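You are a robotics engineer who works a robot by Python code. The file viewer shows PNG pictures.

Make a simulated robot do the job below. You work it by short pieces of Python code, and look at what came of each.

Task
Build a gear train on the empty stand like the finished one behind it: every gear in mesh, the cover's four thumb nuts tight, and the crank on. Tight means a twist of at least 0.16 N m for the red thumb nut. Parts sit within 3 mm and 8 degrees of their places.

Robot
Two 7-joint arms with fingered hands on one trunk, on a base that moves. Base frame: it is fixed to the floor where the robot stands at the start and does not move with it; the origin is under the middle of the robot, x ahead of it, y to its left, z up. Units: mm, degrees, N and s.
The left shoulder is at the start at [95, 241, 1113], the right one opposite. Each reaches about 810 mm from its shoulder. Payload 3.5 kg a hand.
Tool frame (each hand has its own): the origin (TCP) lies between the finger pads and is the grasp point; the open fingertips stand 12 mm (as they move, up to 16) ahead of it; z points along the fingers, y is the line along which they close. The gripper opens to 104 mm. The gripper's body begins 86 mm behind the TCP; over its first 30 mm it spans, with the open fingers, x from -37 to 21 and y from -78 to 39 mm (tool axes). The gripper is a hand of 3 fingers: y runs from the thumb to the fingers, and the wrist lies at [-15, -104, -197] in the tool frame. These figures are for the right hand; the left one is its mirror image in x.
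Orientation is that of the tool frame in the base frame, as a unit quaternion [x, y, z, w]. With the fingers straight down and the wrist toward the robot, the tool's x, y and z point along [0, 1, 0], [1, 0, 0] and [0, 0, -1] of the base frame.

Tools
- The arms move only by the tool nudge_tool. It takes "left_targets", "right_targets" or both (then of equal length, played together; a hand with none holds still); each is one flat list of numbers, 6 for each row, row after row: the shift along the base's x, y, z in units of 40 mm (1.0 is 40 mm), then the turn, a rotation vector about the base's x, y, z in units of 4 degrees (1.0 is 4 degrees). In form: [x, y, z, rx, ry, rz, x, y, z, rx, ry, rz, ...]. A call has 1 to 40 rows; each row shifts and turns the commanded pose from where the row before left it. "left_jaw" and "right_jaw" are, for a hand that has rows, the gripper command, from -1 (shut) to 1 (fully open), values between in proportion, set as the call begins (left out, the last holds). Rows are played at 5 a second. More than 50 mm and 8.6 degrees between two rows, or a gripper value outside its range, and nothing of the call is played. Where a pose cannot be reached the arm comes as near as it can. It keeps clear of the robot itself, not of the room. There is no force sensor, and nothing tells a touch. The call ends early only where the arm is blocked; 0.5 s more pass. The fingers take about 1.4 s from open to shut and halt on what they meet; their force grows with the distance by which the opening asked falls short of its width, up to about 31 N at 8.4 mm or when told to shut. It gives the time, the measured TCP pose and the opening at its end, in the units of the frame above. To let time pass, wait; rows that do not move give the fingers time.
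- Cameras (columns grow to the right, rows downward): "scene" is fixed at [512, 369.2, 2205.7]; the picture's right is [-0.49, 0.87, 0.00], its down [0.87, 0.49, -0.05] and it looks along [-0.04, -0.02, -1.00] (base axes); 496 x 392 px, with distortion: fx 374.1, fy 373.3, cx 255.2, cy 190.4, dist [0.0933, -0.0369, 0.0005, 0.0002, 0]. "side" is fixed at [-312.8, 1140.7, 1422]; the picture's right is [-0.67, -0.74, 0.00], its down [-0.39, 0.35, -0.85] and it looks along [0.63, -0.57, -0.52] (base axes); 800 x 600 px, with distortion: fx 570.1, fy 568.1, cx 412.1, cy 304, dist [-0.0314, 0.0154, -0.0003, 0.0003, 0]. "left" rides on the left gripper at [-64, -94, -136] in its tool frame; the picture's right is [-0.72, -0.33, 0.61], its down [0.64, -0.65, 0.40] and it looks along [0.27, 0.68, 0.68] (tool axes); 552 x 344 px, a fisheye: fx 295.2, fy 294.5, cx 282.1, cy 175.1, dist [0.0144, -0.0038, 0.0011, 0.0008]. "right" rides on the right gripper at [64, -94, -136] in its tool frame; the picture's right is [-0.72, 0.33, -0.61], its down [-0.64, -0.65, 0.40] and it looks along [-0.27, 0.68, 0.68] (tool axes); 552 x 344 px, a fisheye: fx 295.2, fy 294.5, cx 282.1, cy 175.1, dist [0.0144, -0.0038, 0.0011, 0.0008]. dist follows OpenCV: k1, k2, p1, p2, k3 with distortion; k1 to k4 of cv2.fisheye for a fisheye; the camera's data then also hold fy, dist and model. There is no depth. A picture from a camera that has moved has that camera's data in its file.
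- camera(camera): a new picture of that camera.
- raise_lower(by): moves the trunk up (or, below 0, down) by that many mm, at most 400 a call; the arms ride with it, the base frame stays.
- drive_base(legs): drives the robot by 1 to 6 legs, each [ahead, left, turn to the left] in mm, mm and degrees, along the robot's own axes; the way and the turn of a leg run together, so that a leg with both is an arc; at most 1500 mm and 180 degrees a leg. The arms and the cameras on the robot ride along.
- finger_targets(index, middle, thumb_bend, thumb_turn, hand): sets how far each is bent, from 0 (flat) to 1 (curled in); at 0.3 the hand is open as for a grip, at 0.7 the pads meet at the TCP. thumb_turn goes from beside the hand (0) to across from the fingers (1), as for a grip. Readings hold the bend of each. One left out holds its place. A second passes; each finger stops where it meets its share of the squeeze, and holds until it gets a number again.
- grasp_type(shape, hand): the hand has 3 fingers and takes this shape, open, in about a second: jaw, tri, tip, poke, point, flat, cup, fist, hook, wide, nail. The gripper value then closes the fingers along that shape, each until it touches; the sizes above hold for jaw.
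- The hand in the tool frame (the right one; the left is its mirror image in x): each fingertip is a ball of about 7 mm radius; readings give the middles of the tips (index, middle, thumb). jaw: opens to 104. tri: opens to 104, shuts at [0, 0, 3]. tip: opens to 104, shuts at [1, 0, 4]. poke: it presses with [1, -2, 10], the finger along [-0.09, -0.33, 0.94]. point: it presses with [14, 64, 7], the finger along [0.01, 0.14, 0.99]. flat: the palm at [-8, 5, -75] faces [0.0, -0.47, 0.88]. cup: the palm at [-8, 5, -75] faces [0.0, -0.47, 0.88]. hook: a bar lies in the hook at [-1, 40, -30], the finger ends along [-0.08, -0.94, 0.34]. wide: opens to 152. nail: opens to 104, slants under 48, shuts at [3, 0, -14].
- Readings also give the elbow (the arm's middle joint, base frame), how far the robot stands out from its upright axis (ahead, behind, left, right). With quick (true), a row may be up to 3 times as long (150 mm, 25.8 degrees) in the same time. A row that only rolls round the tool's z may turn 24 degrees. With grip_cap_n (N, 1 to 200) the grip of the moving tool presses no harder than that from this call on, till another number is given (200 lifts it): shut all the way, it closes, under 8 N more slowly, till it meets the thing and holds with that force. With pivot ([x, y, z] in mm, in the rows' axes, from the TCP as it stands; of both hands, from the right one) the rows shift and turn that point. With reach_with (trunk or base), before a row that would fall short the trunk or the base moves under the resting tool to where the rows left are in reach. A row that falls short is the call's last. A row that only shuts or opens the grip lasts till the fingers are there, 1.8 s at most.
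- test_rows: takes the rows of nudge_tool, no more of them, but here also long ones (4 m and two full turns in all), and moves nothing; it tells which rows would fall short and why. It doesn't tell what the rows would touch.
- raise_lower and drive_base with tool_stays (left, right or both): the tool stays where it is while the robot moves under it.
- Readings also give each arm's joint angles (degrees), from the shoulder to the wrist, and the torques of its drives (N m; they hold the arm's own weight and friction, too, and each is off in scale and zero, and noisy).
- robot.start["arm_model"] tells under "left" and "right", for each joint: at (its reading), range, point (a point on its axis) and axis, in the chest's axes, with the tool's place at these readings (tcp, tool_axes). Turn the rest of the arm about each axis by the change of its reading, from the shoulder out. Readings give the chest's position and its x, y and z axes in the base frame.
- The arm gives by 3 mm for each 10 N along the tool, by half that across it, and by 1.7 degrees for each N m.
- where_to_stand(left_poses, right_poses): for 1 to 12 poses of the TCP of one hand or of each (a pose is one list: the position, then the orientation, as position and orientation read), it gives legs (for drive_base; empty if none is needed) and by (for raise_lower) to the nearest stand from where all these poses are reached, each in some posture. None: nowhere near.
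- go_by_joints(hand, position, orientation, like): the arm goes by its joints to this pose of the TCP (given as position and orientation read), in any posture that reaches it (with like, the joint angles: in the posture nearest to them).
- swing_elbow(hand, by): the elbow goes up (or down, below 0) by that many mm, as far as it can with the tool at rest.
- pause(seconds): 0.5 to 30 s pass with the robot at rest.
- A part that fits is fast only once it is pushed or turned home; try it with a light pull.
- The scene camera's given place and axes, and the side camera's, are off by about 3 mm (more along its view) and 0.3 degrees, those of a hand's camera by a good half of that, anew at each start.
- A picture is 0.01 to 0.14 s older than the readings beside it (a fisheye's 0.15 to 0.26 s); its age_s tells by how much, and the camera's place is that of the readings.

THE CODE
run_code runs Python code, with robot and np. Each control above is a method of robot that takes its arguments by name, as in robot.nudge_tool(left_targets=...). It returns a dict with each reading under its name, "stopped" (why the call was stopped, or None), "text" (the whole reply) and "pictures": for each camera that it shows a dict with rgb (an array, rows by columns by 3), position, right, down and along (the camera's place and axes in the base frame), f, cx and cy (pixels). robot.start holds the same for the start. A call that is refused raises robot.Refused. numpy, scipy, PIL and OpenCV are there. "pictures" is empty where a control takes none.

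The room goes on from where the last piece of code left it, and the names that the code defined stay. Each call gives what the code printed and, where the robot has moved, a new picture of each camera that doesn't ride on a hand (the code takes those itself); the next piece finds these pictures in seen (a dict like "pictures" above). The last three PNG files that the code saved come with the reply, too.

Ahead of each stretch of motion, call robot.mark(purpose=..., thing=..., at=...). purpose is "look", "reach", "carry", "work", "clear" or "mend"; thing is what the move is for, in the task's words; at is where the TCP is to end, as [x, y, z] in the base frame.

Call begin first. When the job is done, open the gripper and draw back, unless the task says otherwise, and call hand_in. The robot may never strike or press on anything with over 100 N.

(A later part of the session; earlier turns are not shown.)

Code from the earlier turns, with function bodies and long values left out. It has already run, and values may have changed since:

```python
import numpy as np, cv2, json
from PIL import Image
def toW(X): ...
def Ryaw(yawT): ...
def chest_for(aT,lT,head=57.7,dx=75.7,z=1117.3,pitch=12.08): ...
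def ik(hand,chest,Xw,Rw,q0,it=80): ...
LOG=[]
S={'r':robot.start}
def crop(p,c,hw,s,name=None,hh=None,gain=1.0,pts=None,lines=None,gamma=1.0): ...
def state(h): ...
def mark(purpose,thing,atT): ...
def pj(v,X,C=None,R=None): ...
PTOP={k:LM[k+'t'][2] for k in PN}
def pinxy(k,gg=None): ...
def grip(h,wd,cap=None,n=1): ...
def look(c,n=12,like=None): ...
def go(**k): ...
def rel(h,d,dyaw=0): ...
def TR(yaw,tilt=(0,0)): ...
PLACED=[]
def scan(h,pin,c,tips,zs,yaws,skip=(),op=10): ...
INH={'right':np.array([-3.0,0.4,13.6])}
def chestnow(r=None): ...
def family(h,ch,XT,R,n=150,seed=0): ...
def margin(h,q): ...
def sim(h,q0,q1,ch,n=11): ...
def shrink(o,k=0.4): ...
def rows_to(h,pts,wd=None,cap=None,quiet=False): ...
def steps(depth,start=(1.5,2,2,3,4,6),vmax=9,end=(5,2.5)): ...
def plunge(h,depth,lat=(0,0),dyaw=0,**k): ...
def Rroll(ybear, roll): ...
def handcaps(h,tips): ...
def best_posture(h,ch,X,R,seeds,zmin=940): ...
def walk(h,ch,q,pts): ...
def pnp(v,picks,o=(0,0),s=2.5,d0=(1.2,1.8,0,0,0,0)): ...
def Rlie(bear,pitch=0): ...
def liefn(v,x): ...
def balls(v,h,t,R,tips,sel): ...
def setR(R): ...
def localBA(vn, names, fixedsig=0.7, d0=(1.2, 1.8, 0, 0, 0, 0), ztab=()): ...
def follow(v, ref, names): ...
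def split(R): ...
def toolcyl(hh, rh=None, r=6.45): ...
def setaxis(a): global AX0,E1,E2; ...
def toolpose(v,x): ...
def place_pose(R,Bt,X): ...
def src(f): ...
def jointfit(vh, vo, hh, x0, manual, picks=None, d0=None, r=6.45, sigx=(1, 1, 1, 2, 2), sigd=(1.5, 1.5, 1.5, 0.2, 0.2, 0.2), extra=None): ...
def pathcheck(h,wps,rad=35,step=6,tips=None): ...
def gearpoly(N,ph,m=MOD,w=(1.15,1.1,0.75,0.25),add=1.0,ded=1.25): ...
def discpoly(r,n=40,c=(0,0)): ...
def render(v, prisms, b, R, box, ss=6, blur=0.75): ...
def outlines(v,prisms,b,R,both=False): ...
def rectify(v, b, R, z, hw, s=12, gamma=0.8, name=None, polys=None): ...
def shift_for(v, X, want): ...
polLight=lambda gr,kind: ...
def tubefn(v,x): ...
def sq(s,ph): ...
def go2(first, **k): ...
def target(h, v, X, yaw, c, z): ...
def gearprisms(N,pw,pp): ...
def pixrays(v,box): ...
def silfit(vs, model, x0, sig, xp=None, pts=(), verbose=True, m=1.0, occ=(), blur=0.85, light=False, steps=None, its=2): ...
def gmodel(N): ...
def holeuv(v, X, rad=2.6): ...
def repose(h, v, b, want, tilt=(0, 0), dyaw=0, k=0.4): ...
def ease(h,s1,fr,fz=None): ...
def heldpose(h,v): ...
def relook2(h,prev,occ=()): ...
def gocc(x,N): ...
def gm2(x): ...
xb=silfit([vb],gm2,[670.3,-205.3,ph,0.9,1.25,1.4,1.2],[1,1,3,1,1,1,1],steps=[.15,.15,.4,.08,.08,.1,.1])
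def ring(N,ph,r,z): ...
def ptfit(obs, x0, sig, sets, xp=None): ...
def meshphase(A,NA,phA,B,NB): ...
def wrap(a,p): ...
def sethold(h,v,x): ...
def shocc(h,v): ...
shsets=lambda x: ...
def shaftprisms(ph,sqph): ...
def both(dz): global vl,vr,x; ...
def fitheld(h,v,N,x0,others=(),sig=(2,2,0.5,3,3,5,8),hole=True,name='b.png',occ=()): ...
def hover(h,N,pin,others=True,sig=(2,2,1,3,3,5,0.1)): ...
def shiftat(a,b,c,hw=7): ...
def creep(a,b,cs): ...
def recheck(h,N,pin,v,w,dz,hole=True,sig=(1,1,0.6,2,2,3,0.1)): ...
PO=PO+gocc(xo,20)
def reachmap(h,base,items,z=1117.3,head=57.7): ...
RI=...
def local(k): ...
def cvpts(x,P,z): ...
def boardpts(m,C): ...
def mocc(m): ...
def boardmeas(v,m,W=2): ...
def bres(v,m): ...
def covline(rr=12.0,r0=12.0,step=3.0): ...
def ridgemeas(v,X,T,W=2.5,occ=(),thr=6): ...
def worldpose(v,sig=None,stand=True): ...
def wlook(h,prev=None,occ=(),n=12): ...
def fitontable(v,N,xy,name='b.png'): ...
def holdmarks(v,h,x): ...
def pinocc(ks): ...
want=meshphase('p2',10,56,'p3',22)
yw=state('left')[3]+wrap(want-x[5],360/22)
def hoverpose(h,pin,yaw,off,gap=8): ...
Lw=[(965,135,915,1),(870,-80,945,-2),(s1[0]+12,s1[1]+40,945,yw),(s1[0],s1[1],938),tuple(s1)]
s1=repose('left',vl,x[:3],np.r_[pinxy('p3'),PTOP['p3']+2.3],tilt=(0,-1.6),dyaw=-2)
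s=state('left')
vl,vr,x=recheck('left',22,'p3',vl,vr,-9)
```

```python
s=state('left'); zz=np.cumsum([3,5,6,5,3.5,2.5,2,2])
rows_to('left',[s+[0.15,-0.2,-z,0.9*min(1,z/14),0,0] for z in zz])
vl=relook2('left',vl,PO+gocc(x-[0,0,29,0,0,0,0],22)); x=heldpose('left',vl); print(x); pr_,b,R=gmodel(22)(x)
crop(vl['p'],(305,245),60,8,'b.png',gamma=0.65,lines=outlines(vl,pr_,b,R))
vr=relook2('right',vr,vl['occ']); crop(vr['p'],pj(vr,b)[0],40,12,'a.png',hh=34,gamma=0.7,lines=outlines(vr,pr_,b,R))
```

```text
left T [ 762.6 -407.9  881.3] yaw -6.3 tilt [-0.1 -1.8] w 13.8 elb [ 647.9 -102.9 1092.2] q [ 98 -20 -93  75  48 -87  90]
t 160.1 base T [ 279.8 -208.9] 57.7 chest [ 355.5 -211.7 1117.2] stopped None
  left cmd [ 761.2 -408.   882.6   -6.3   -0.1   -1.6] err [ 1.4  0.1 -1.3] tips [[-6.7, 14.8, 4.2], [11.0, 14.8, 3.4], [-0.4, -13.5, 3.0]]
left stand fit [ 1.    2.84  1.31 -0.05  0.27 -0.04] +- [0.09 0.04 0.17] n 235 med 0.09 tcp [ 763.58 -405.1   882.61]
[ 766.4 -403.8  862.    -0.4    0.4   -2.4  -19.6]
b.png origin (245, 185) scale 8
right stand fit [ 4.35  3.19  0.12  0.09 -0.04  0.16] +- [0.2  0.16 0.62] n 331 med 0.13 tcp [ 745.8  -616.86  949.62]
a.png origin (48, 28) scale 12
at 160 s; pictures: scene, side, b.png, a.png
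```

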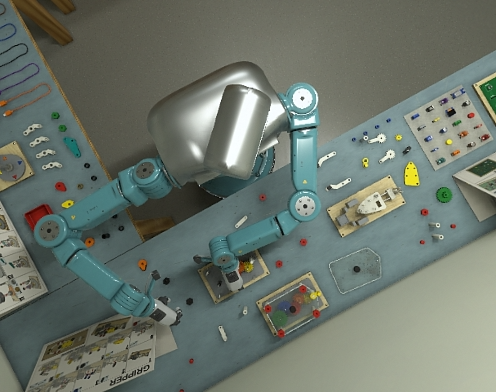

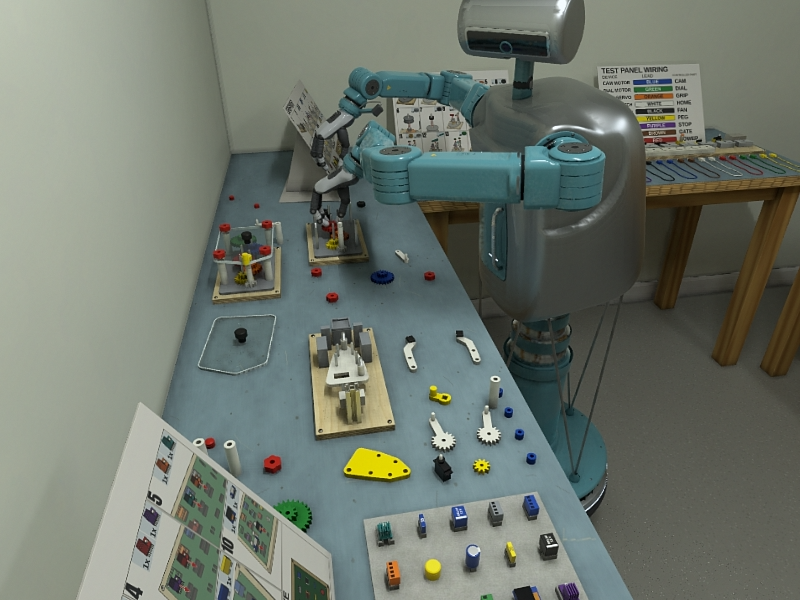

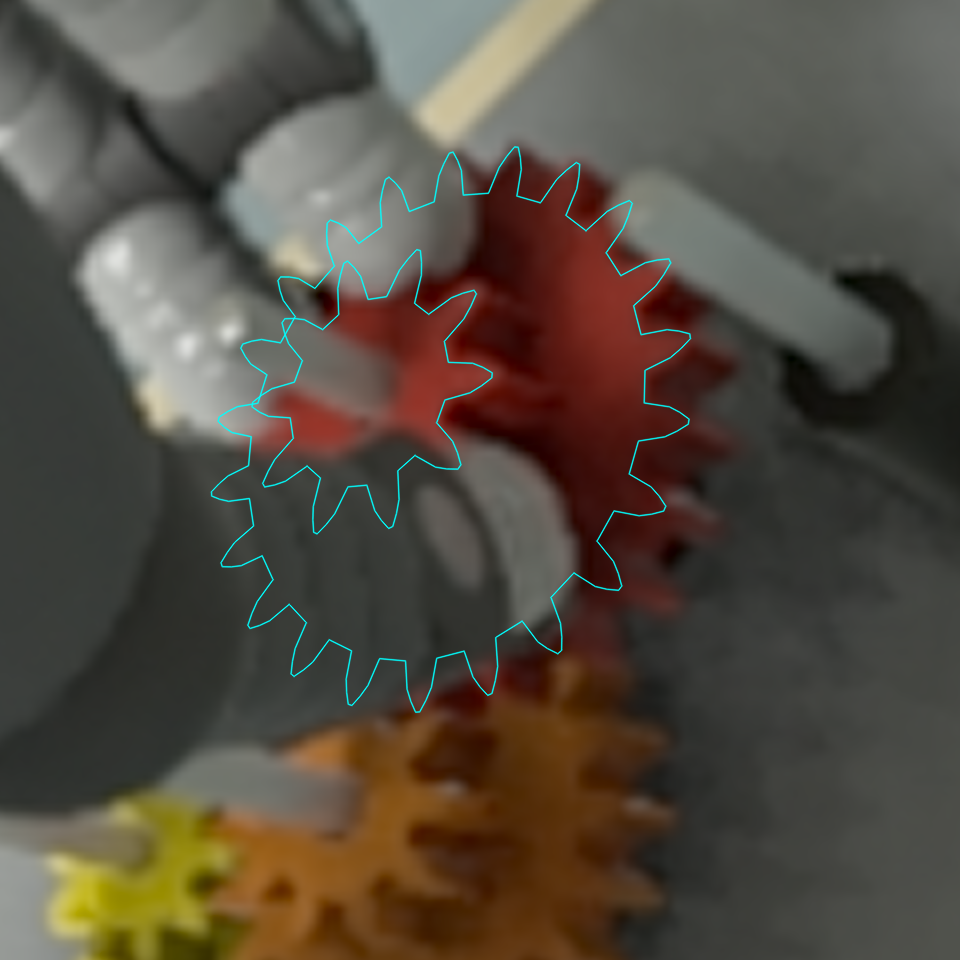

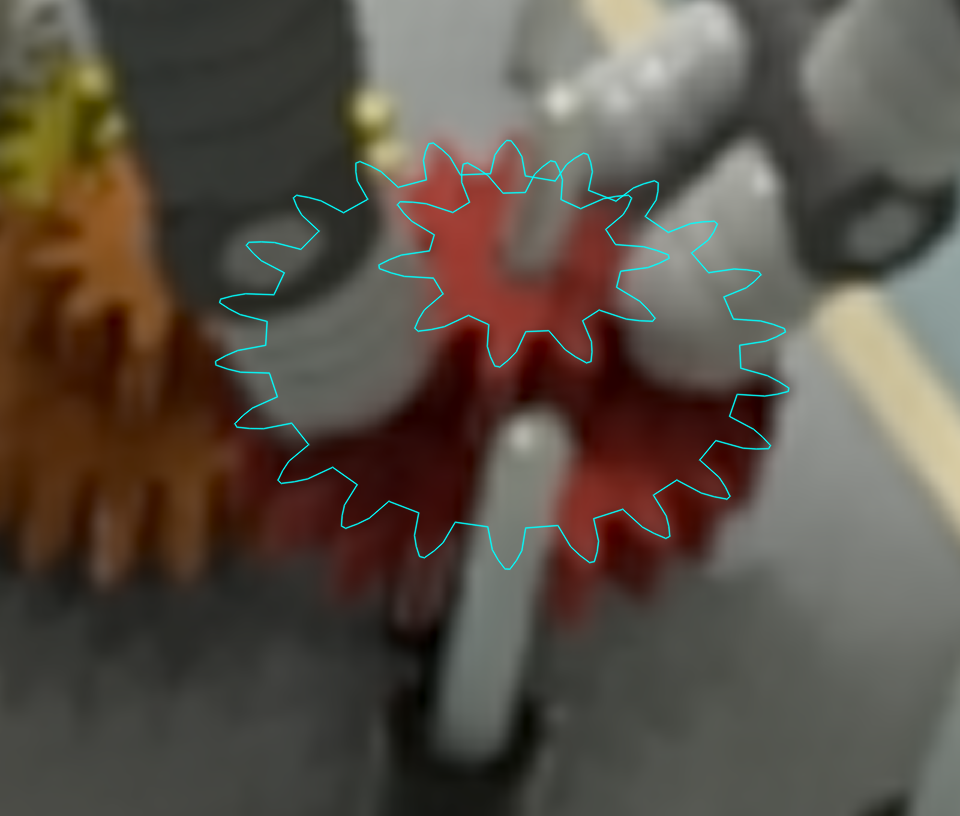

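```python
vl2=look('left',30,like=vl)
o=np.r_[pinxy('p2'),846.7]; d=x[:2]-o[:2]
P=[gearpoly(10,56),(gearpoly(22,x[5])+d,(255,0,255))]
rectify(vl2,o,np.eye(3),17,30,s=16,name='a.png',gamma=0.6,polys=P)
rectify(vl2,o,np.eye(3),17,30,s=16,name='b.png',gamma=0.6)
print(S['r']['left_joint torques']); print([p['r']['left_joint torques'] for p in LOG[-12:] if p['cam']=='left'])
```

```text
[11.24, -2.71, 4.91, 0.28, -0.9, 0.01, 0.15]
[[10.86, -2.08, 3.09, -0.35, -0.31, 0.2, 0.13], [14.37, -1.96, 5.03, -0.91, -0.2, 0.43, 0.06], [12.09, -0.72, 4.67, 0.12, -0.81, 0.08, 0.15], [12.02, -0.77, 5.01, 0.05, -0.86, 0.07, 0.13], [12.06, -1.05, 5.17, 0.28, -0.74, -0.03, 0.13], [11.24, -2.71, 4.91, 0.28, -0.9, 0.01, 0.15], [11.24, -2.71, 4.91, 0.28, -0.9, 0.01, 0.15]]
at 160 s; pictures: a.png, b.png
```

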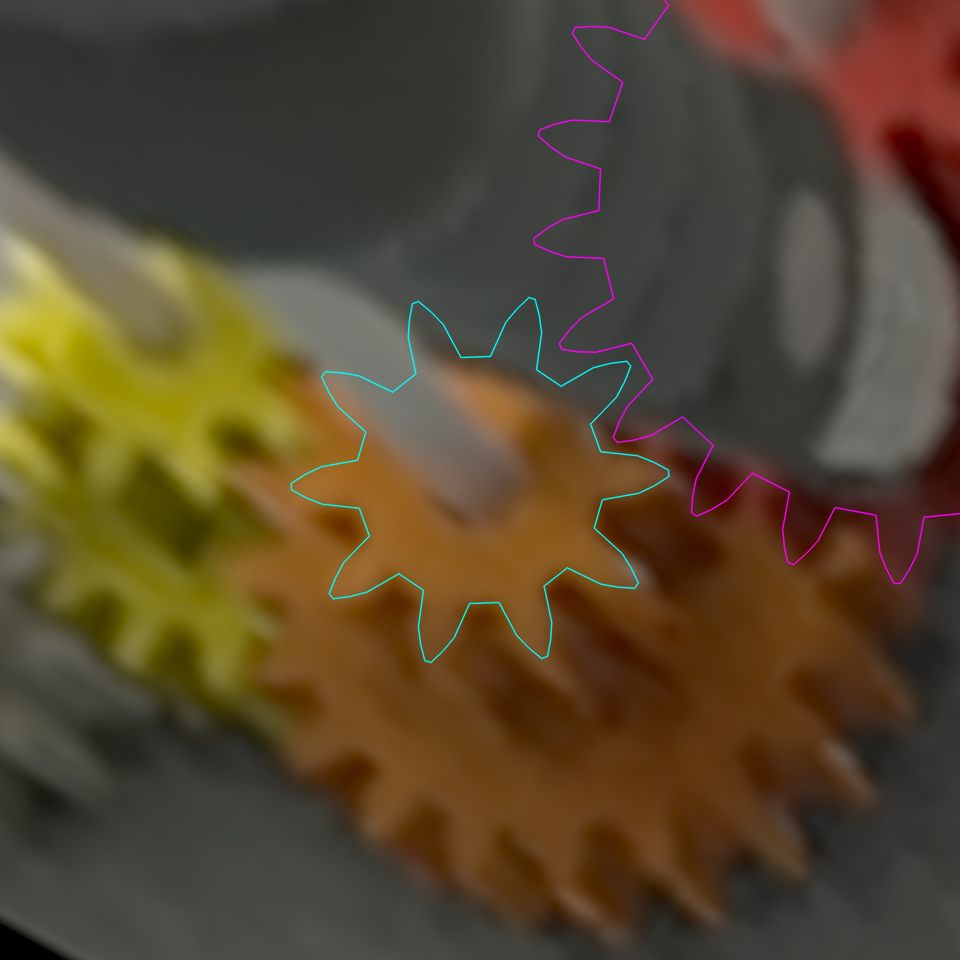

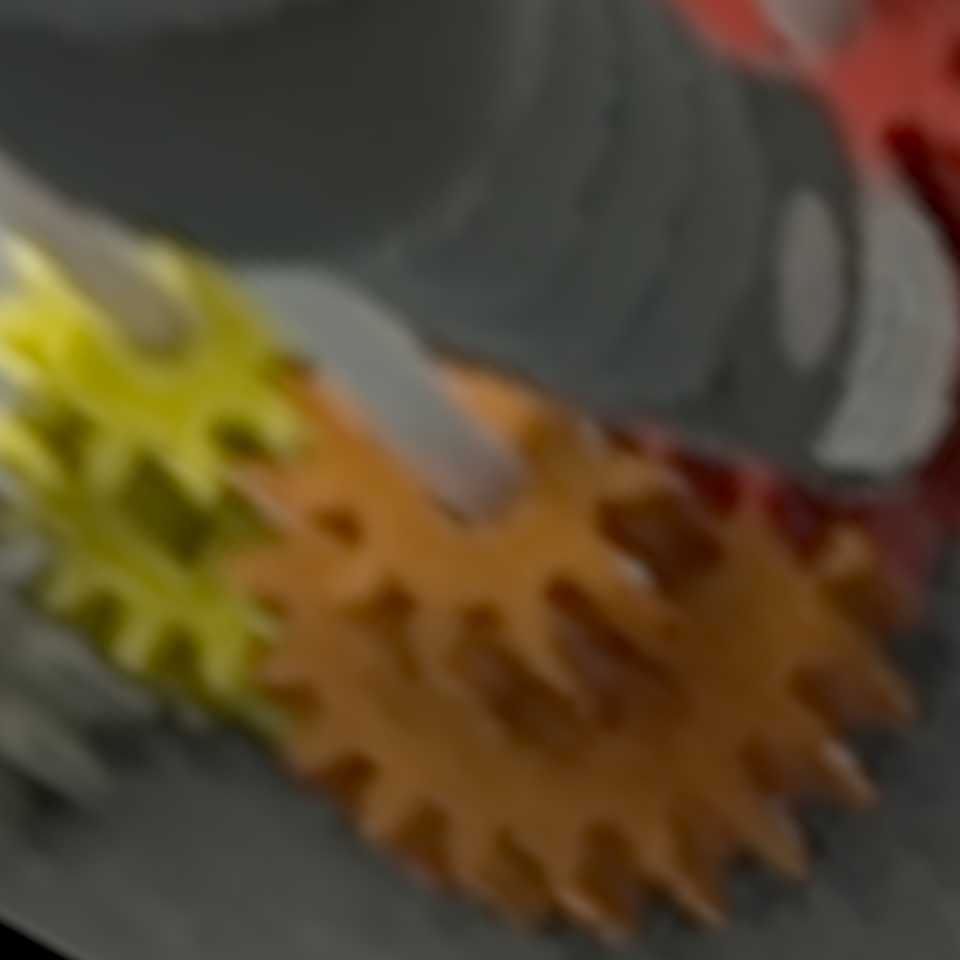

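```python
s=state('left'); rows_to('left',[s+[0,0,-z,0,0,0] for z in (2,4)])
vl=relook2('left',vl,vl['occ']); x=heldpose('left',vl); print(x,S['r']['left_joint torques'])
```

```text
left T [ 761.6 -407.6  877.9] yaw -6.3 tilt [-0.1 -1.8] w 13.8 elb [ 649.7 -102.9 1088.1] q [ 97 -20 -93  75  47 -87  90]
t 160.8 base T [ 279.8 -208.9] 57.7 chest [ 355.5 -211.7 1117.2] stopped None
  left cmd [ 761.2 -408.   878.6   -6.3   -0.1   -1.6] err [ 0.4  0.5 -0.7] tips [[-6.7, 14.8, 4.2], [11.0, 14.8, 3.4], [-0.4, -13.5, 3.0]]
left stand fit [ 1.93  2.46  1.05 -0.03  0.23  0.  ] +- [0.08 0.03 0.17] n 237 med 0.11 tcp [ 763.58 -405.12  878.95]
[ 766.4 -403.8  858.4   -0.3    0.4   -2.4  -19.5] [11.33, -2.79, 4.84, 0.31, -0.89, 0.03, 0.14]
at 161 s; pictures: scene, side
```

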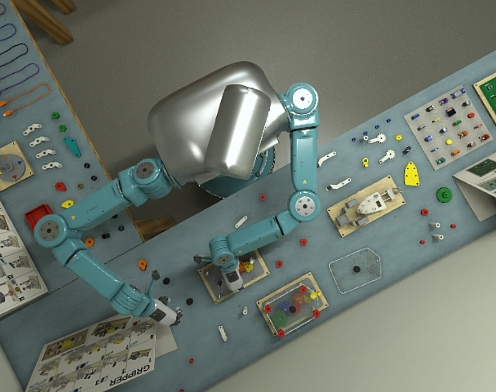

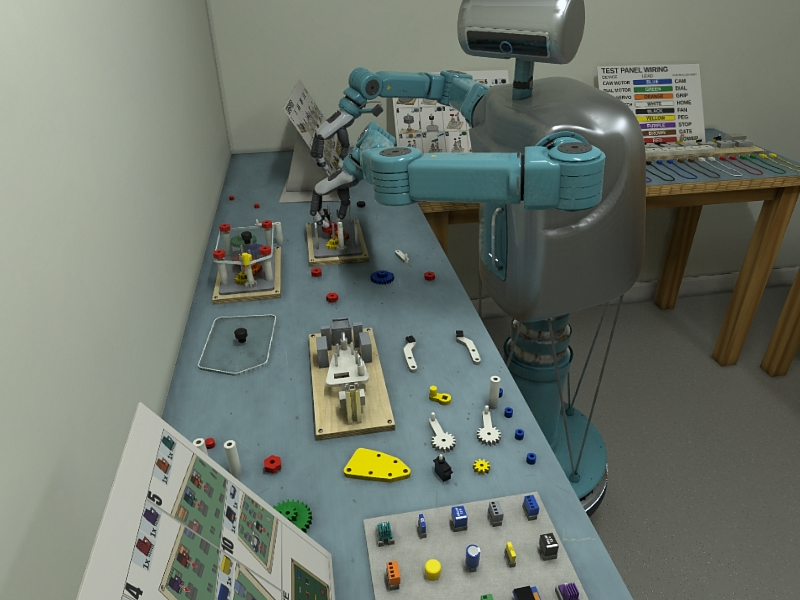

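```python
mark('clear','red gear',rel('left',(0,0,50)))
grip('left',25)
xR=np.r_[pinxy('p3'),855.7,0,0,-2.4,-18.8]; PO=PO+gocc(xR,22); PLACED.append((np.r_[pinxy('p3'),860],np.r_[pinxy('p3'),861],12,'p3'))
TG={'left':[[-6.7,15.5,4],[11,15,3.8],[-0.4,-14,3]],'right':[[6.2,15.6,4],[-11.4,15.5,3.7],[-0.7,-15,3]]}
scan('left','p4',[1.5,2.3],TG['left'],[895,885],range(-25,26,5),op=12)
scan('left','p5',[1.5,2.3],TG['left'],[904,894],range(-100,50,10),op=12)
for pin,z,ys in (('p4',885,(-15,-8,0,8)),('p5',894,(-90,-75,-60,10,20,30))):
    for y in ys:
        t=np.r_[pinxy(pin)-[4,4],z]; print(pin,y,end=' ')
        import io,contextlib
        with contextlib.redirect_stdout(io.StringIO()): r=go(L=[rel('left',(0,0,55)),(*t[:2],935,y,0,0),(*t,y,0,0)],test=True)
        print(r['text'].split('\n')[0][:150])
```

```text
left T [ 761.6 -407.6  878.1] yaw -6.3 tilt [-0.1 -1.8] w 23.9 elb [ 646.5  -98.8 1087.2] q [ 97 -20 -93  75  47 -87  90]
t 162.0 base T [ 279.8 -208.9] 57.7 chest [ 355.6 -211.6 1117.2] stopped None
tips [[-6.1, 19.7, 4.5], [10.8, 19.6, 4.1], [-0.3, -20.0, 2.9]] bend [0.6, 0.6, 0.62, 1.0]
left p4 yaw -25 [(3.3, 'p5'), (-0.3, 'p5')]
left p4 yaw -20 [(5.0, 'p5'), (1.9, 'p5')]
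left p4 yaw -15 [(6.9, 'p5'), (4.3, 'p5')]
left p4 yaw -10 [(8.9, 'p5'), (6.7, 'p5')]
left p4 yaw -5 [(10.7, 'p5'), (8.8, 'p5')]
left p4 yaw 0 [(9.8, 'p3'), (9.2, 'p3')]
left p4 yaw 5 [(8.0, 'p3'), (7.4, 'p3')]
left p4 yaw 10 [(6.1, 'p3'), (4.7, 'p3')]
left p4 yaw 15 [(3.7, 'p3'), (2.1, 'p3')]
left p4 yaw 20 [(1.5, 'p3'), (-0.6, 'p3')]
left p4 yaw 25 [(-0.6, 'p3'), (-3.3, 'p3')]
left p5 yaw -100 [(15.1, 'p4'), (13.7, 'p4')]
left p5 yaw -90 [(11.8, 'p4'), (9.5, 'p4')]
left p5 yaw -80 [(9.0, 'p4'), (5.7, 'p4')]
left p5 yaw -70 [(7.1, 'p4'), (2.8, 'p4')]
left p5 yaw -60 [(3.9, 's3'), (0.9, 's3')]
left p5 yaw -50 [(0.1, 's3'), (-4.7, 's3')]
left p5 yaw -40 [(-0.7, 's3'), (-6.3, 's3')]
left p5 yaw -30 [(2.2, 's3'), (-1.6, 's3')]
left p5 yaw -20 [(6.8, 's3'), (3.0, 's3')]
left p5 yaw -10 [(4.6, 's3'), (0.2, 's3')]
left p5 yaw 0 [(4.6, 's3'), (0.1, 's3')]
left p5 yaw 10 [(6.6, 's3'), (2.9, 's3')]
left p5 yaw 20 [(10.2, 's3'), (7.3, 's3')]
left p5 yaw 30 [(14.1, 's3'), (11.8, 's3')]
left p5 yaw 40 [(17.9, 's3'), (16.0, 's3')]
p4 -15 every row is in reach
p4 -8 left hand would fall short: row 3, 5 (row 3: joint 2 at its end (1 is at the shoulder); short by 10.0 mm and 1.0 degrees; no clear posture reaches the
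p4 0 left hand would fall short: row 3, 4 (row 3: joint 2 at its end (1 is at the shoulder); short by 19.0 mm and 3.0 degrees; no clear posture reaches the
p4 8 left hand would fall short: row 3, 4, 5 (row 3: joint 2 at its end (1 is at the shoulder); short by 9.0 mm and 3.0 degrees; no clear posture reaches t
p5 -90 left hand would fall short: row 13 (row 13: joint 2 at its end (1 is at the shoulder); short by 6.0 mm and 1.0 degrees; the last pose is in reach with
p5 -75 every row is in reach
p5 -60 every row is in reach
p5 10 left hand would fall short: row 3, 4, 5 (row 3: joint 2 at its end (1 is at the shoulder); short by 21.0 mm and 5.0 degrees; no clear posture reaches 
p5 20 left hand would fall short: row 3, 4, 5, 6 (row 3: joint 2 at its end (1 is at the shoulder); short by 15.0 mm and 5.0 degrees; no clear posture reach
p5 30 left hand would fall short: row 3, 4, 5, 6, 7 (row 3: joint 2 at its end (1 is at the shoulder); short by 12.0 mm and 6.0 degrees; no clear posture re
at 162 s; pictures: scene, side
```

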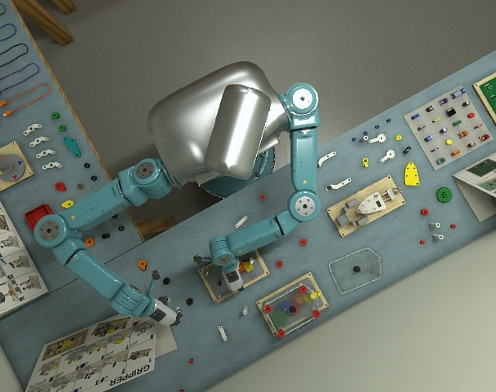

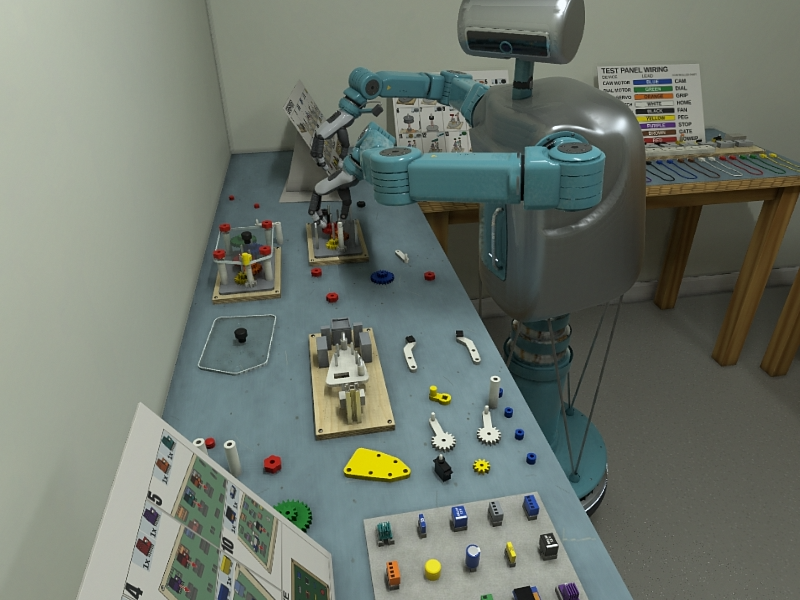

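```python
def evalset(h,ch,items,q0):
    out=[]
    for k,(X,yaw) in items.items():
        # walk from a neutral pose so that the branch is kept
        q=np.array(q0,float); s0=np.array([760,-150,930.]) if h=='left' else np.array([750,-450,930.]); y0=-10
        for f in np.linspace(0,1,10): q,e,el=ik(h,ch,toW(s0+(np.array(X)-s0)*f),Ryaw(y0+(yaw-y0)*f),q)
        out.append(f"{k}: e{e:.0f} m{margin(h,q):.0f} {np.round(q).astype(int).tolist()}")
    print('\n'.join(out))
LI={'blue':((670,-205,840),-20),'green':((866,397,840),35),'slvB':((553,234,868),-20),'slvC':((938,306,868),25),'slvD':((979,295,868),25),'nutD':((888,304,832),25),'cover':((951,-11,840),0),'crank':((624,209,835),-10),'p4':((745,-437,885),0),'p5':((765,-469,900),30),'s4':((715,-483,905),-20),'coverP':((759,-414,920),0)}
for base,hd in [((280,-209),57.7-14),((270,-225),57.7-16)]:
    print(base,hd); ch=chest_for(*base,head=hd); evalset('left',ch,LI,[120,25,-108,100,66,-66,80]); print(reachmap('right',base,RI,head=hd))
print(S['r']['stands out'])
```

```text
(280, -209) 43.7
blue: e14 m2 [74, 34, -83, 142, 32, -106, 89]
green: e0 m18 [130, 96, -129, 76, 66, -48, 41]
slvB: e51 m9 [58, 138, -99, 125, 152, -23, -74]
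slvC: e0 m21 [125, 83, -126, 76, 71, -48, 42]
slvD: e0 m22 [119, 73, -125, 65, 79, -44, 40]
nutD: e0 m19 [126, 93, -128, 88, 61, -47, 49]
cover: e0 m25 [115, 58, -122, 98, 56, -50, 72]
crank: e0 m8 [58, 136, -98, 136, 38, -4, 49]
p4: e0 m11 [112, -12, -106, 83, 67, -86, 112]
p5: e26 m3 [107, -20, -100, 62, 69, -97, 124]
s4: e0 m8 [114, -15, -104, 82, 66, -77, 97]
coverP: e0 m16 [117, -7, -104, 88, 70, -87, 110]
(array([ 314., -465., 1113.]), {'blue': 359, 'slvA': 477, 'nutA': 314, 'p4': 331, 's4': 296, 's1': 310, 's2far': 608})
(270, -225) 41.7
blue: e23 m2 [51, 34, -59, 142, 24, -113, 69]
green: e0 m17 [131, 97, -130, 69, 71, -46, 34]
slvB: e41 m4 [59, 140, -101, 120, 160, -28, -83]
slvC: e0 m20 [126, 84, -127, 71, 75, -46, 36]
slvD: e0 m21 [119, 74, -126, 58, 85, -42, 33]
nutD: e0 m19 [127, 95, -128, 84, 64, -46, 43]
cover: e0 m24 [116, 62, -123, 97, 57, -49, 69]
crank: e0 m10 [55, 137, -99, 132, 41, 1, 47]
p4: e0 m17 [112, -6, -107, 89, 66, -86, 114]
p5: e26 m10 [108, -13, -100, 69, 70, -98, 126]
s4: e0 m14 [115, -9, -104, 88, 65, -77, 99]
coverP: e0 m22 [117, -1, -105, 93, 69, -87, 112]
(array([ 295., -482., 1113.]), {'blue': 384, 'slvA': 497, 'nutA': 338, 'p4': 351, 's4': 314, 's1': 333, 's2far': 631})
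[541.0, 240.0, 308.0, 606.0]
at 162 s; pictures: none, as the robot has not moved
```

```python
ph=-3.4; print('blue gaps',[ph+18+36*k for k in (-2,-1,0,1)])
scan('right','p4',[-2.2,1.8],TG['right'],[895,885],range(-20,21,5),op=12)
want=meshphase('p3',10,-18.8,'p4',24); print('want',want,[(round(yg),round(wrap(yg+wrap(want-xb[2],15)-0,15),1)) for yg in (ph+18+4-36,ph+18+4,ph+18+4+36)])
Lw=[rel('left',(0,0,60)),(785,-310,950,-40,0,0),(815,-195,935,-68,0,0)]
pathcheck('left',Lw,rad=15)
Rw=[(745,-480,950,15,0,0),(725,-330,948,18),(670,-212,915,18.6),(668.5,-208,875),(668.5,-208,860)]
pathcheck('right',Rw,rad=30)
go(L=Lw,rad=15,test=True); go(R=Rw,rad=30,test=True)
```

```text
blue gaps [-57.4, -21.4, 14.6, 50.6]
right p4 yaw -20 [(2.4, 'p5'), (0.2, 'p5')]
right p4 yaw -15 [(4.7, 'p5'), (3.0, 'p5')]
right p4 yaw -10 [(7.1, 'p5'), (5.7, 'p5')]
right p4 yaw -5 [(9.7, 'p5'), (8.5, 'p5')]
right p4 yaw 0 [(11.2, 'p3'), (9.6, 'p3')]
right p4 yaw 5 [(9.4, 'p3'), (7.4, 'p3')]
right p4 yaw 10 [(7.5, 'p3'), (5.2, 'p3')]
right p4 yaw 15 [(5.6, 'p3'), (3.1, 'p3')]
right p4 yaw 20 [(3.7, 'p3'), (0.9, 'p3')]
want 8.567917260798914 [(-17, np.float64(-2.3)), (19, np.float64(3.7)), (55, np.float64(-5.3))]
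left [ 761. -408.  879.   -6.   -0.   -2.] q [ 97 -20 -93  74  47 -87  90] e 0.0 elbow [ 648. -102. 1088.] (2.0, 'p3')
left [ 771. -367.  943.  -21.   -0.   -1.] q [103  -7 -86  88  54 -84  75] e 0.0 elbow [ 672.  -36. 1119.] (33.7, 's2')
left [ 790. -291.  948.  -45.    0.    0.] q [101  13 -83  98  65 -70  44] e 0.0 elbow [ 676.   66. 1110.] (45.8, 's2')
left [ 815. -195.  935.  -68.    0.    0.] q [ 96  29 -78  96  87 -62  -2] e 0.0 elbow [ 653.  148. 1090.] (115.6, 'shaft')
worst (6.6, 'p3', array([ 761., -408.,  900.,   -6.,   -0.,   -2.]))
right [ 743. -619.  951.   13.    0.   -0.] q [ 130   94 -109  120  -97   62 -165] e 0.0 elbow [ 385. -755. 1108.] (129.2, 's3')
right [ 744. -493.  950.   15.    0.   -0.] q [ 128   78 -111  133 -108   62 -135] e 0.0 elbow [ 459. -742. 1144.] (39.9, 's4')
right [ 730. -368.  949.   17.    0.    0.] q [ 126   54 -108  137 -115   67 -107] e 0.0 elbow [ 561. -680. 1184.] (37.8, 'shaft')
right [ 689. -252.  926.   18.    0.    0.] q [ 121   27 -105  137 -121   76  -82] e 0.0 elbow [ 643. -565. 1197.] (68.0, 'shaft')
right [ 668. -208.  860.   19.    0.    0.] q [ 112   14 -111  133 -132   80  -71] e 0.0 elbow [ 671. -500. 1155.] (107.1, 'shaft')
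worst (27.5, 'shaft', array([ 722., -327.,  946.,   18.,    0.,    0.]))
11 rows: every row is in reach
left fingertips at the last pose, as now bent (base frame): [[619.0, 575.0, 930.0], [622.0, 592.0, 930.0], [581.0, 589.0, 931.0]]
14 rows: right hand would fall short: row 6, 7, 8, 9, 10, 11, 12, 13, 14 (row 6: the arm would meet the other arm; short by 39.0 mm and 1.0 degrees; another posture of the arm reaches the last pose; with reach_with the robot looks for a place from which the rows are in reach)
right fingertips at the last pose, as now bent (base frame): [[532.0, 475.0, 855.0], [549.0, 470.0, 855.0], [529.0, 433.0, 856.0]]
at 162 s; pictures: scene, side
```

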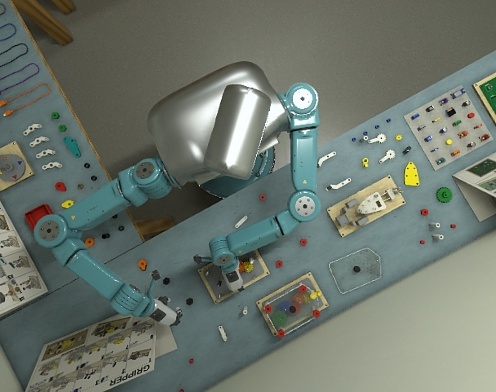

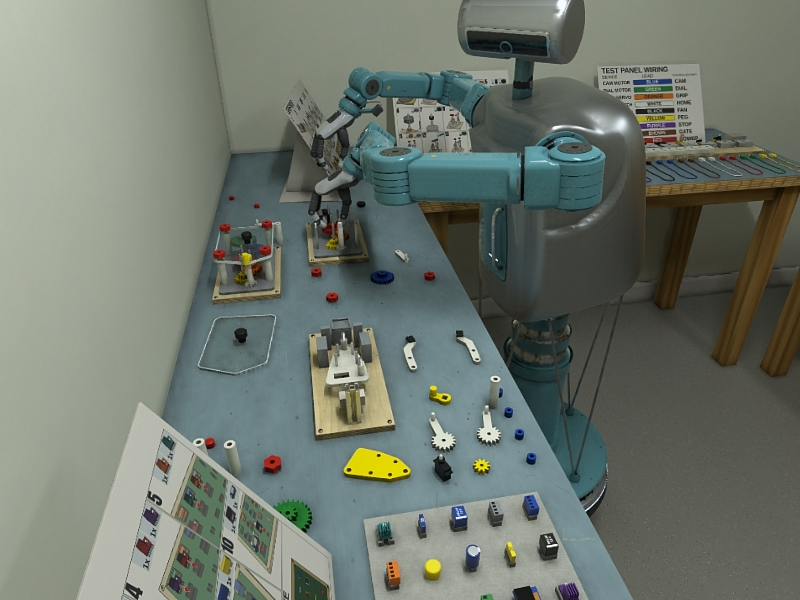

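```python
Lw=[rel('left',(0,0,60)),(785,-310,950,-40,0,0),(815,-195,935,-68,0,0)]
pathcheck('left',Lw,rad=15,step=4)
mark('clear','red gear',Lw[-1])
go(L=Lw,rad=15)
vr=wlook('right'); vl=wlook('left')
x=np.r_[pinxy('p3'),855.7,0,0,-2.4,-18.8]
pr_,b,R=gmodel(22)(x)
crop(vr['p'],pj(vr,b)[0],70,7,'a.png',hh=55,gamma=0.8,lines=outlines(vr,pr_,b,R,True))
crop(vl['p'],pj(vl,b)[0],70,7,'b.png',hh=55,gamma=0.8,lines=outlines(vl,pr_,b,R,True))
```

```text
left [ 761. -408.  879.   -6.   -0.   -2.] q [ 97 -20 -93  74  47 -87  90] e 0.0 elbow [ 648. -102. 1088.] (2.0, 'p3')
left [ 766. -390.  941.  -13.   -0.   -1.] q [103 -14 -87  81  53 -88  82] e 0.0 elbow [ 661.  -73. 1120.] (34.7, 'p2')
left [ 777. -343.  946.  -29.   -0.   -1.] q [102   0 -85  93  56 -79  66] e 0.0 elbow [ 677.   -2. 1118.] (29.1, 'shaft')
left [ 790. -291.  948.  -45.    0.    0.] q [101  13 -83  98  65 -70  44] e 0.0 elbow [ 676.   66. 1110.] (45.8, 's2')
left [ 807. -226.  939.  -61.    0.    0.] q [ 98  25 -80  98  79 -62  14] e 0.0 elbow [ 661.  128. 1096.] (91.4, 's2')
left [ 815. -195.  935.  -68.    0.    0.] q [ 96  29 -78  96  87 -62  -2] e 0.0 elbow [ 653.  148. 1090.] (115.6, 'shaft')
worst (6.6, 'p3', array([ 761., -408.,  900.,   -6.,   -0.,   -2.]))
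left T [ 814.4 -195.3  934. ] yaw -68.0 tilt [-0.3  0.2] w 23.9 elb [ 652.5  147.  1087.8] q [ 96  29 -78  96  87 -62  -2]
t 164.7 base T [ 279.8 -208.9] 57.7 chest [ 355.8 -211.7 1116.7] stopped None
  left cmd [ 815. -195.  935.  -68.    0.    0.] err [-0.6 -0.3 -1. ] tips [[-6.1, 19.7, 4.5], [10.8, 19.6, 4.1], [-0.3, -20.0, 2.9]]
  > left joints allow a turn about the tool's z of: [90.0, -180.0]
right world fit [ 4.05  3.51  0.71  0.01 -0.02  0.07] +- [0.15 0.11 0.36] n 462 120 0 tcp [ 745.47 -616.67  950.21]
left world fit [ 2.01  2.43 -0.13 -0.07 -0.04 -0.14] +- [0.14 0.11 0.19] n 523 118 0 tcp [ 816.41 -192.92  933.87]
a.png origin (18, 12) scale 7
b.png origin (287, 9) scale 7
at 165 s; pictures: scene, side, a.png, b.png
```

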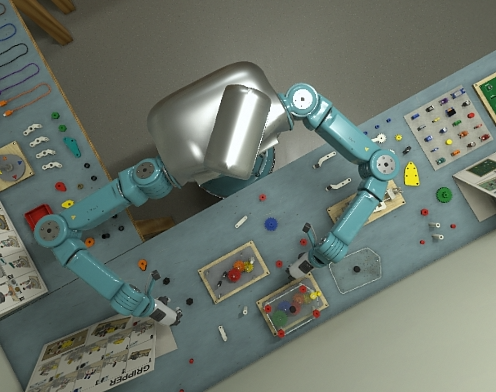

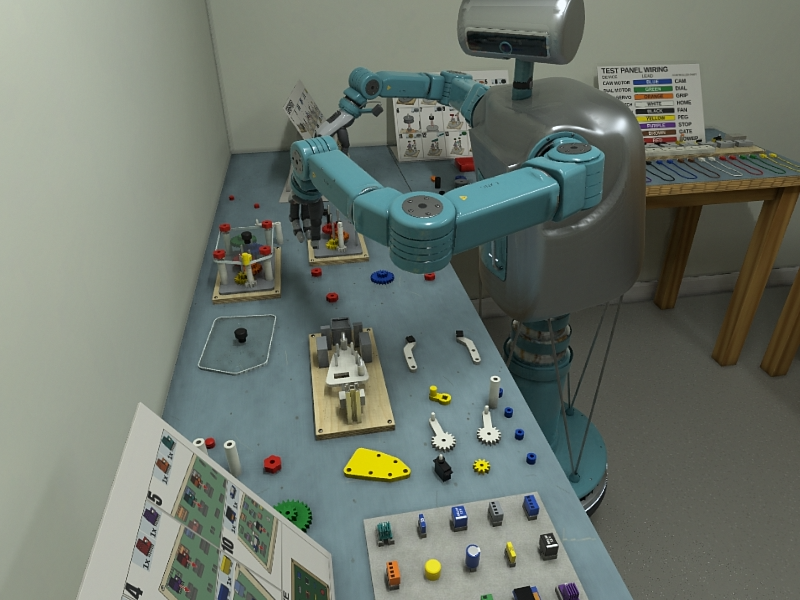

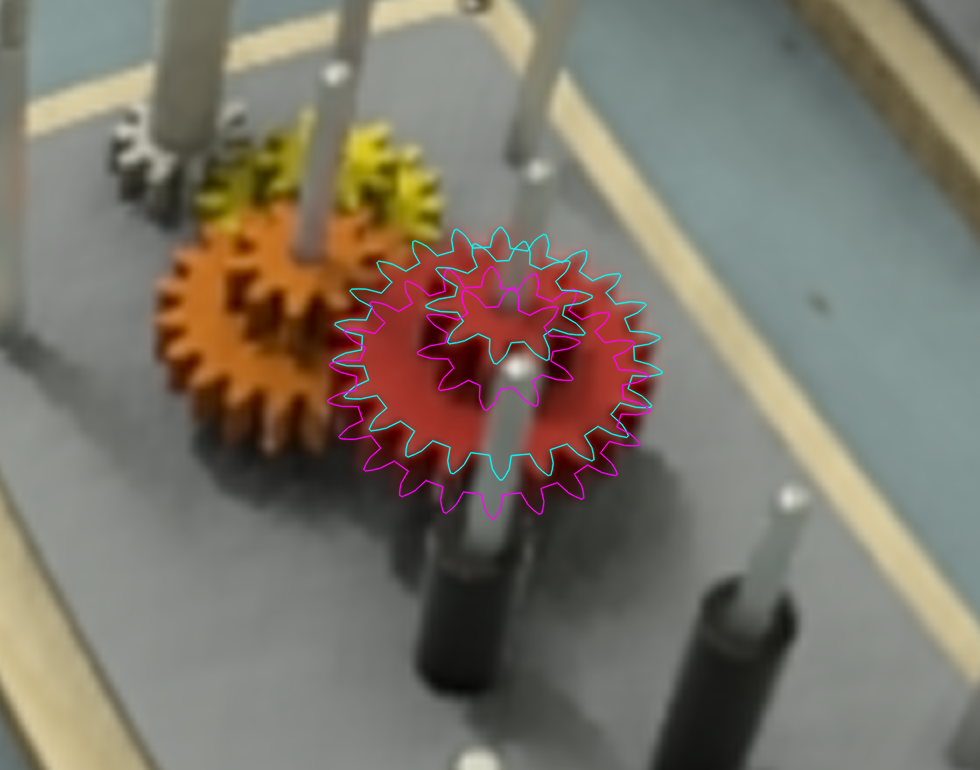

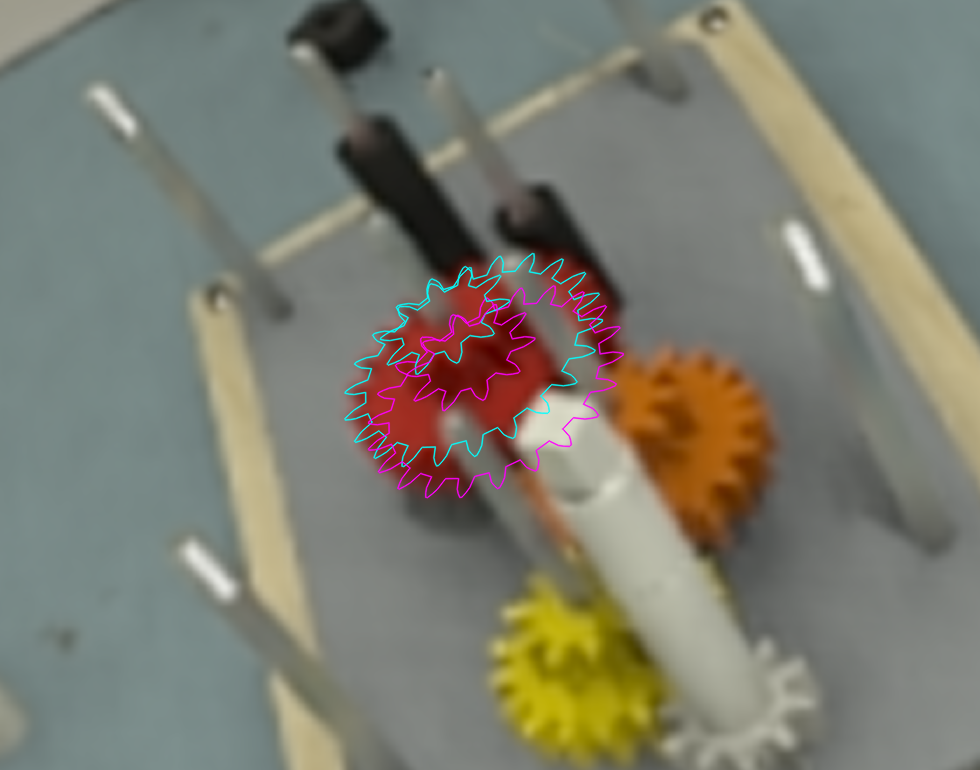

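```python
oc=pinocc(['p4','p5','p2','p3'])+[(np.r_[pinxy('p4'),838],np.r_[pinxy('p4'),864.7],6.5),(np.r_[pinxy('p2'),850],np.r_[pinxy('p2'),851],23)]
xr=silfit([vr],gmodel(22),np.r_[pinxy('p3'),855.7,0,0,-2.4,-18.8],[0.4,0.4,2,0.5,0.5,4,0.1],occ=oc)
rectify(vr,np.r_[pinxy('p3'),855.7],np.eye(3),17,16,s=25,name='a.png',polys=[gearpoly(10,xr[5]-16.4)])
print('blue wheel phase wanted',meshphase('p3',10,xr[5]-16.4,'p4',24))
Rw=[(745,-480,950,15,0,0),(725,-330,948,18,0,0),(670,-212,915,18.6,0,0),(668.5,-208,875,18.6,0,0),(668.5,-208,860,18.6,0,0)]
pathcheck('right',Rw,rad=30,step=4)
go(R=Rw,rad=30,test=True)
```

```text
fit [ 766.12 -403.8   854.99    0.14   -0.04   -3.19  -18.8 ] +- [0.22 0.27 0.35 0.42 0.41 0.38 0.1 ] n [392] rms 0.28
blue wheel phase wanted 8.897208045215514
right [ 743. -619.  951.   13.    0.   -0.] q [ 130   94 -109  120  -97   62 -165] e 0.0 elbow [ 385. -755. 1108.] (129.2, 's3')
right [ 744. -535.  951.   14.    0.   -0.] q [ 129   84 -110  129 -104   62 -145] e 0.0 elbow [ 429. -750. 1129.] (64.8, 's3')
right [ 741. -451.  950.   16.    0.   -0.] q [ 127   71 -110  135 -111   63 -125] e 0.0 elbow [ 492. -728. 1157.] (42.3, 's4')
right [ 730. -368.  949.   17.    0.    0.] q [ 126   54 -108  137 -115   67 -107] e 0.0 elbow [ 561. -681. 1184.] (37.8, 'shaft')
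right [ 706. -289.  937.   18.    0.    0.] q [ 123   36 -105  138 -119   73  -90] e 0.0 elbow [ 620. -609. 1197.] (36.8, 'shaft')
right [ 673. -217.  911.   19.    0.    0.] q [ 119   18 -104  135 -123   79  -75] e 0.0 elbow [ 660. -520. 1189.] (101.6, 'shaft')
right [ 668. -208.  860.   19.    0.    0.] q [ 112   14 -111  133 -132   80  -71] e 0.0 elbow [ 671. -500. 1155.] (107.1, 'shaft')
worst (27.5, 'shaft', array([ 722., -327.,  946.,   18.,    0.,    0.]))
14 rows: every row is in reach
right fingertips at the last pose, as now bent (base frame): [[532.0, 475.0, 855.0], [549.0, 470.0, 855.0], [529.0, 433.0, 856.0]]
at 165 s; pictures: scene, side, a.png
```

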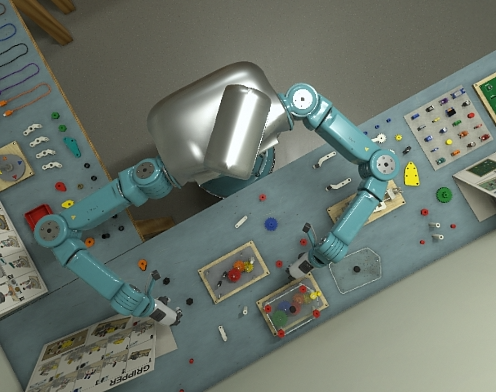

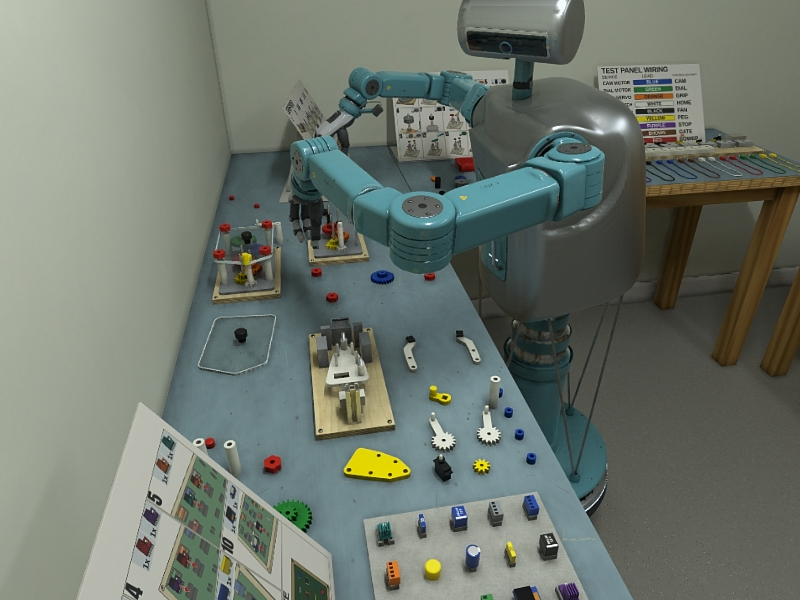

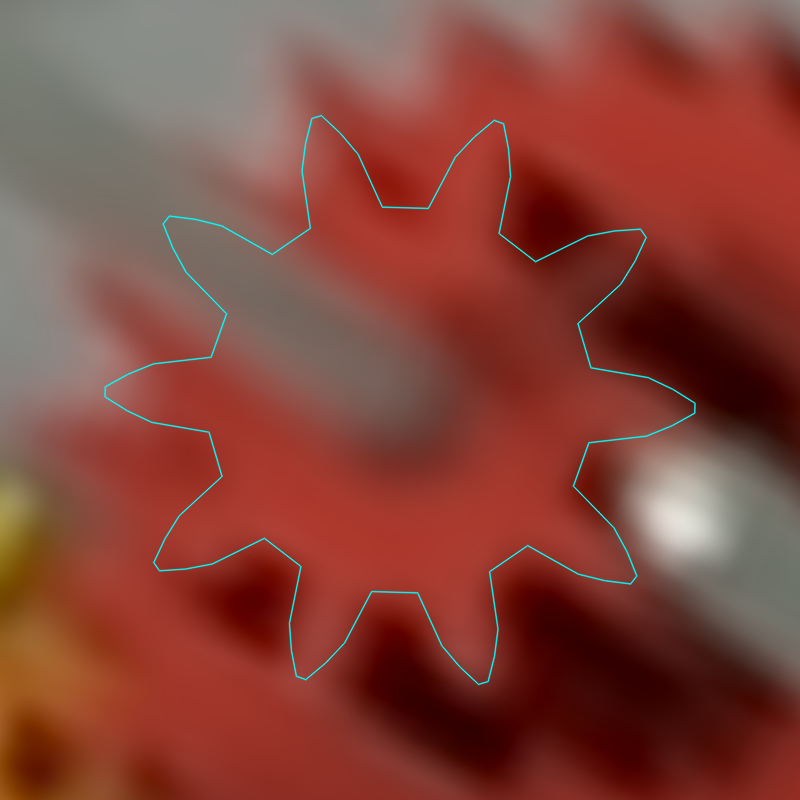

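```python
PHR=xr[5]-16.4
mark('reach','blue gear',(668.5,-208,839.3))
go(R=Rw,rad=30,rw=25.5)
v=wlook('right')
xb=fitontable(v,24,np.array([670.4,-205.3]))
Image.fromarray(v['p']['rgb']).save('a.png')
```

```text
right T [ 668.4 -206.8  858.5] yaw 18.4 tilt [-0.3  0. ] w 25.9 elb [ 674.2 -497.7 1153.8] q [ 112   14 -110  133 -132   80  -71]
t 168.0 base T [ 279.8 -208.9] 57.7 chest [ 356.7 -213.  1115.8] stopped None
  right cmd [ 668.5 -208.   860.    18.6    0.     0. ] err [-0.1  1.2 -1.5] tips [[5.9, 20.4, 3.6], [-11.4, 18.9, 3.3], [0.2, -20.8, 2.7]]
  > right joints allow a turn about the tool's z of: [110.0, -60.0]
right world fit [ 1.5   1.65  1.05 -0.03 -0.12 -0.03] +- [0.32 0.42 0.41] n 28 51 103 tcp [ 669.94 -205.16  859.55]
hole at [ 670.7 -205.2  836.7]
phases by brightness [-7.  -4.8]
fit [ 670.72 -205.22  819.65    0.      0.     -6.82   -4.81] +- [0.06 0.04 0.05 0.05 0.05 0.11 0.1 ] n [1123] rms 0.25
in tool [-0.1  0.7 39.9]
b.png origin (194, 190) scale 9
at 168 s; pictures: scene, side, b.png, a.png
```

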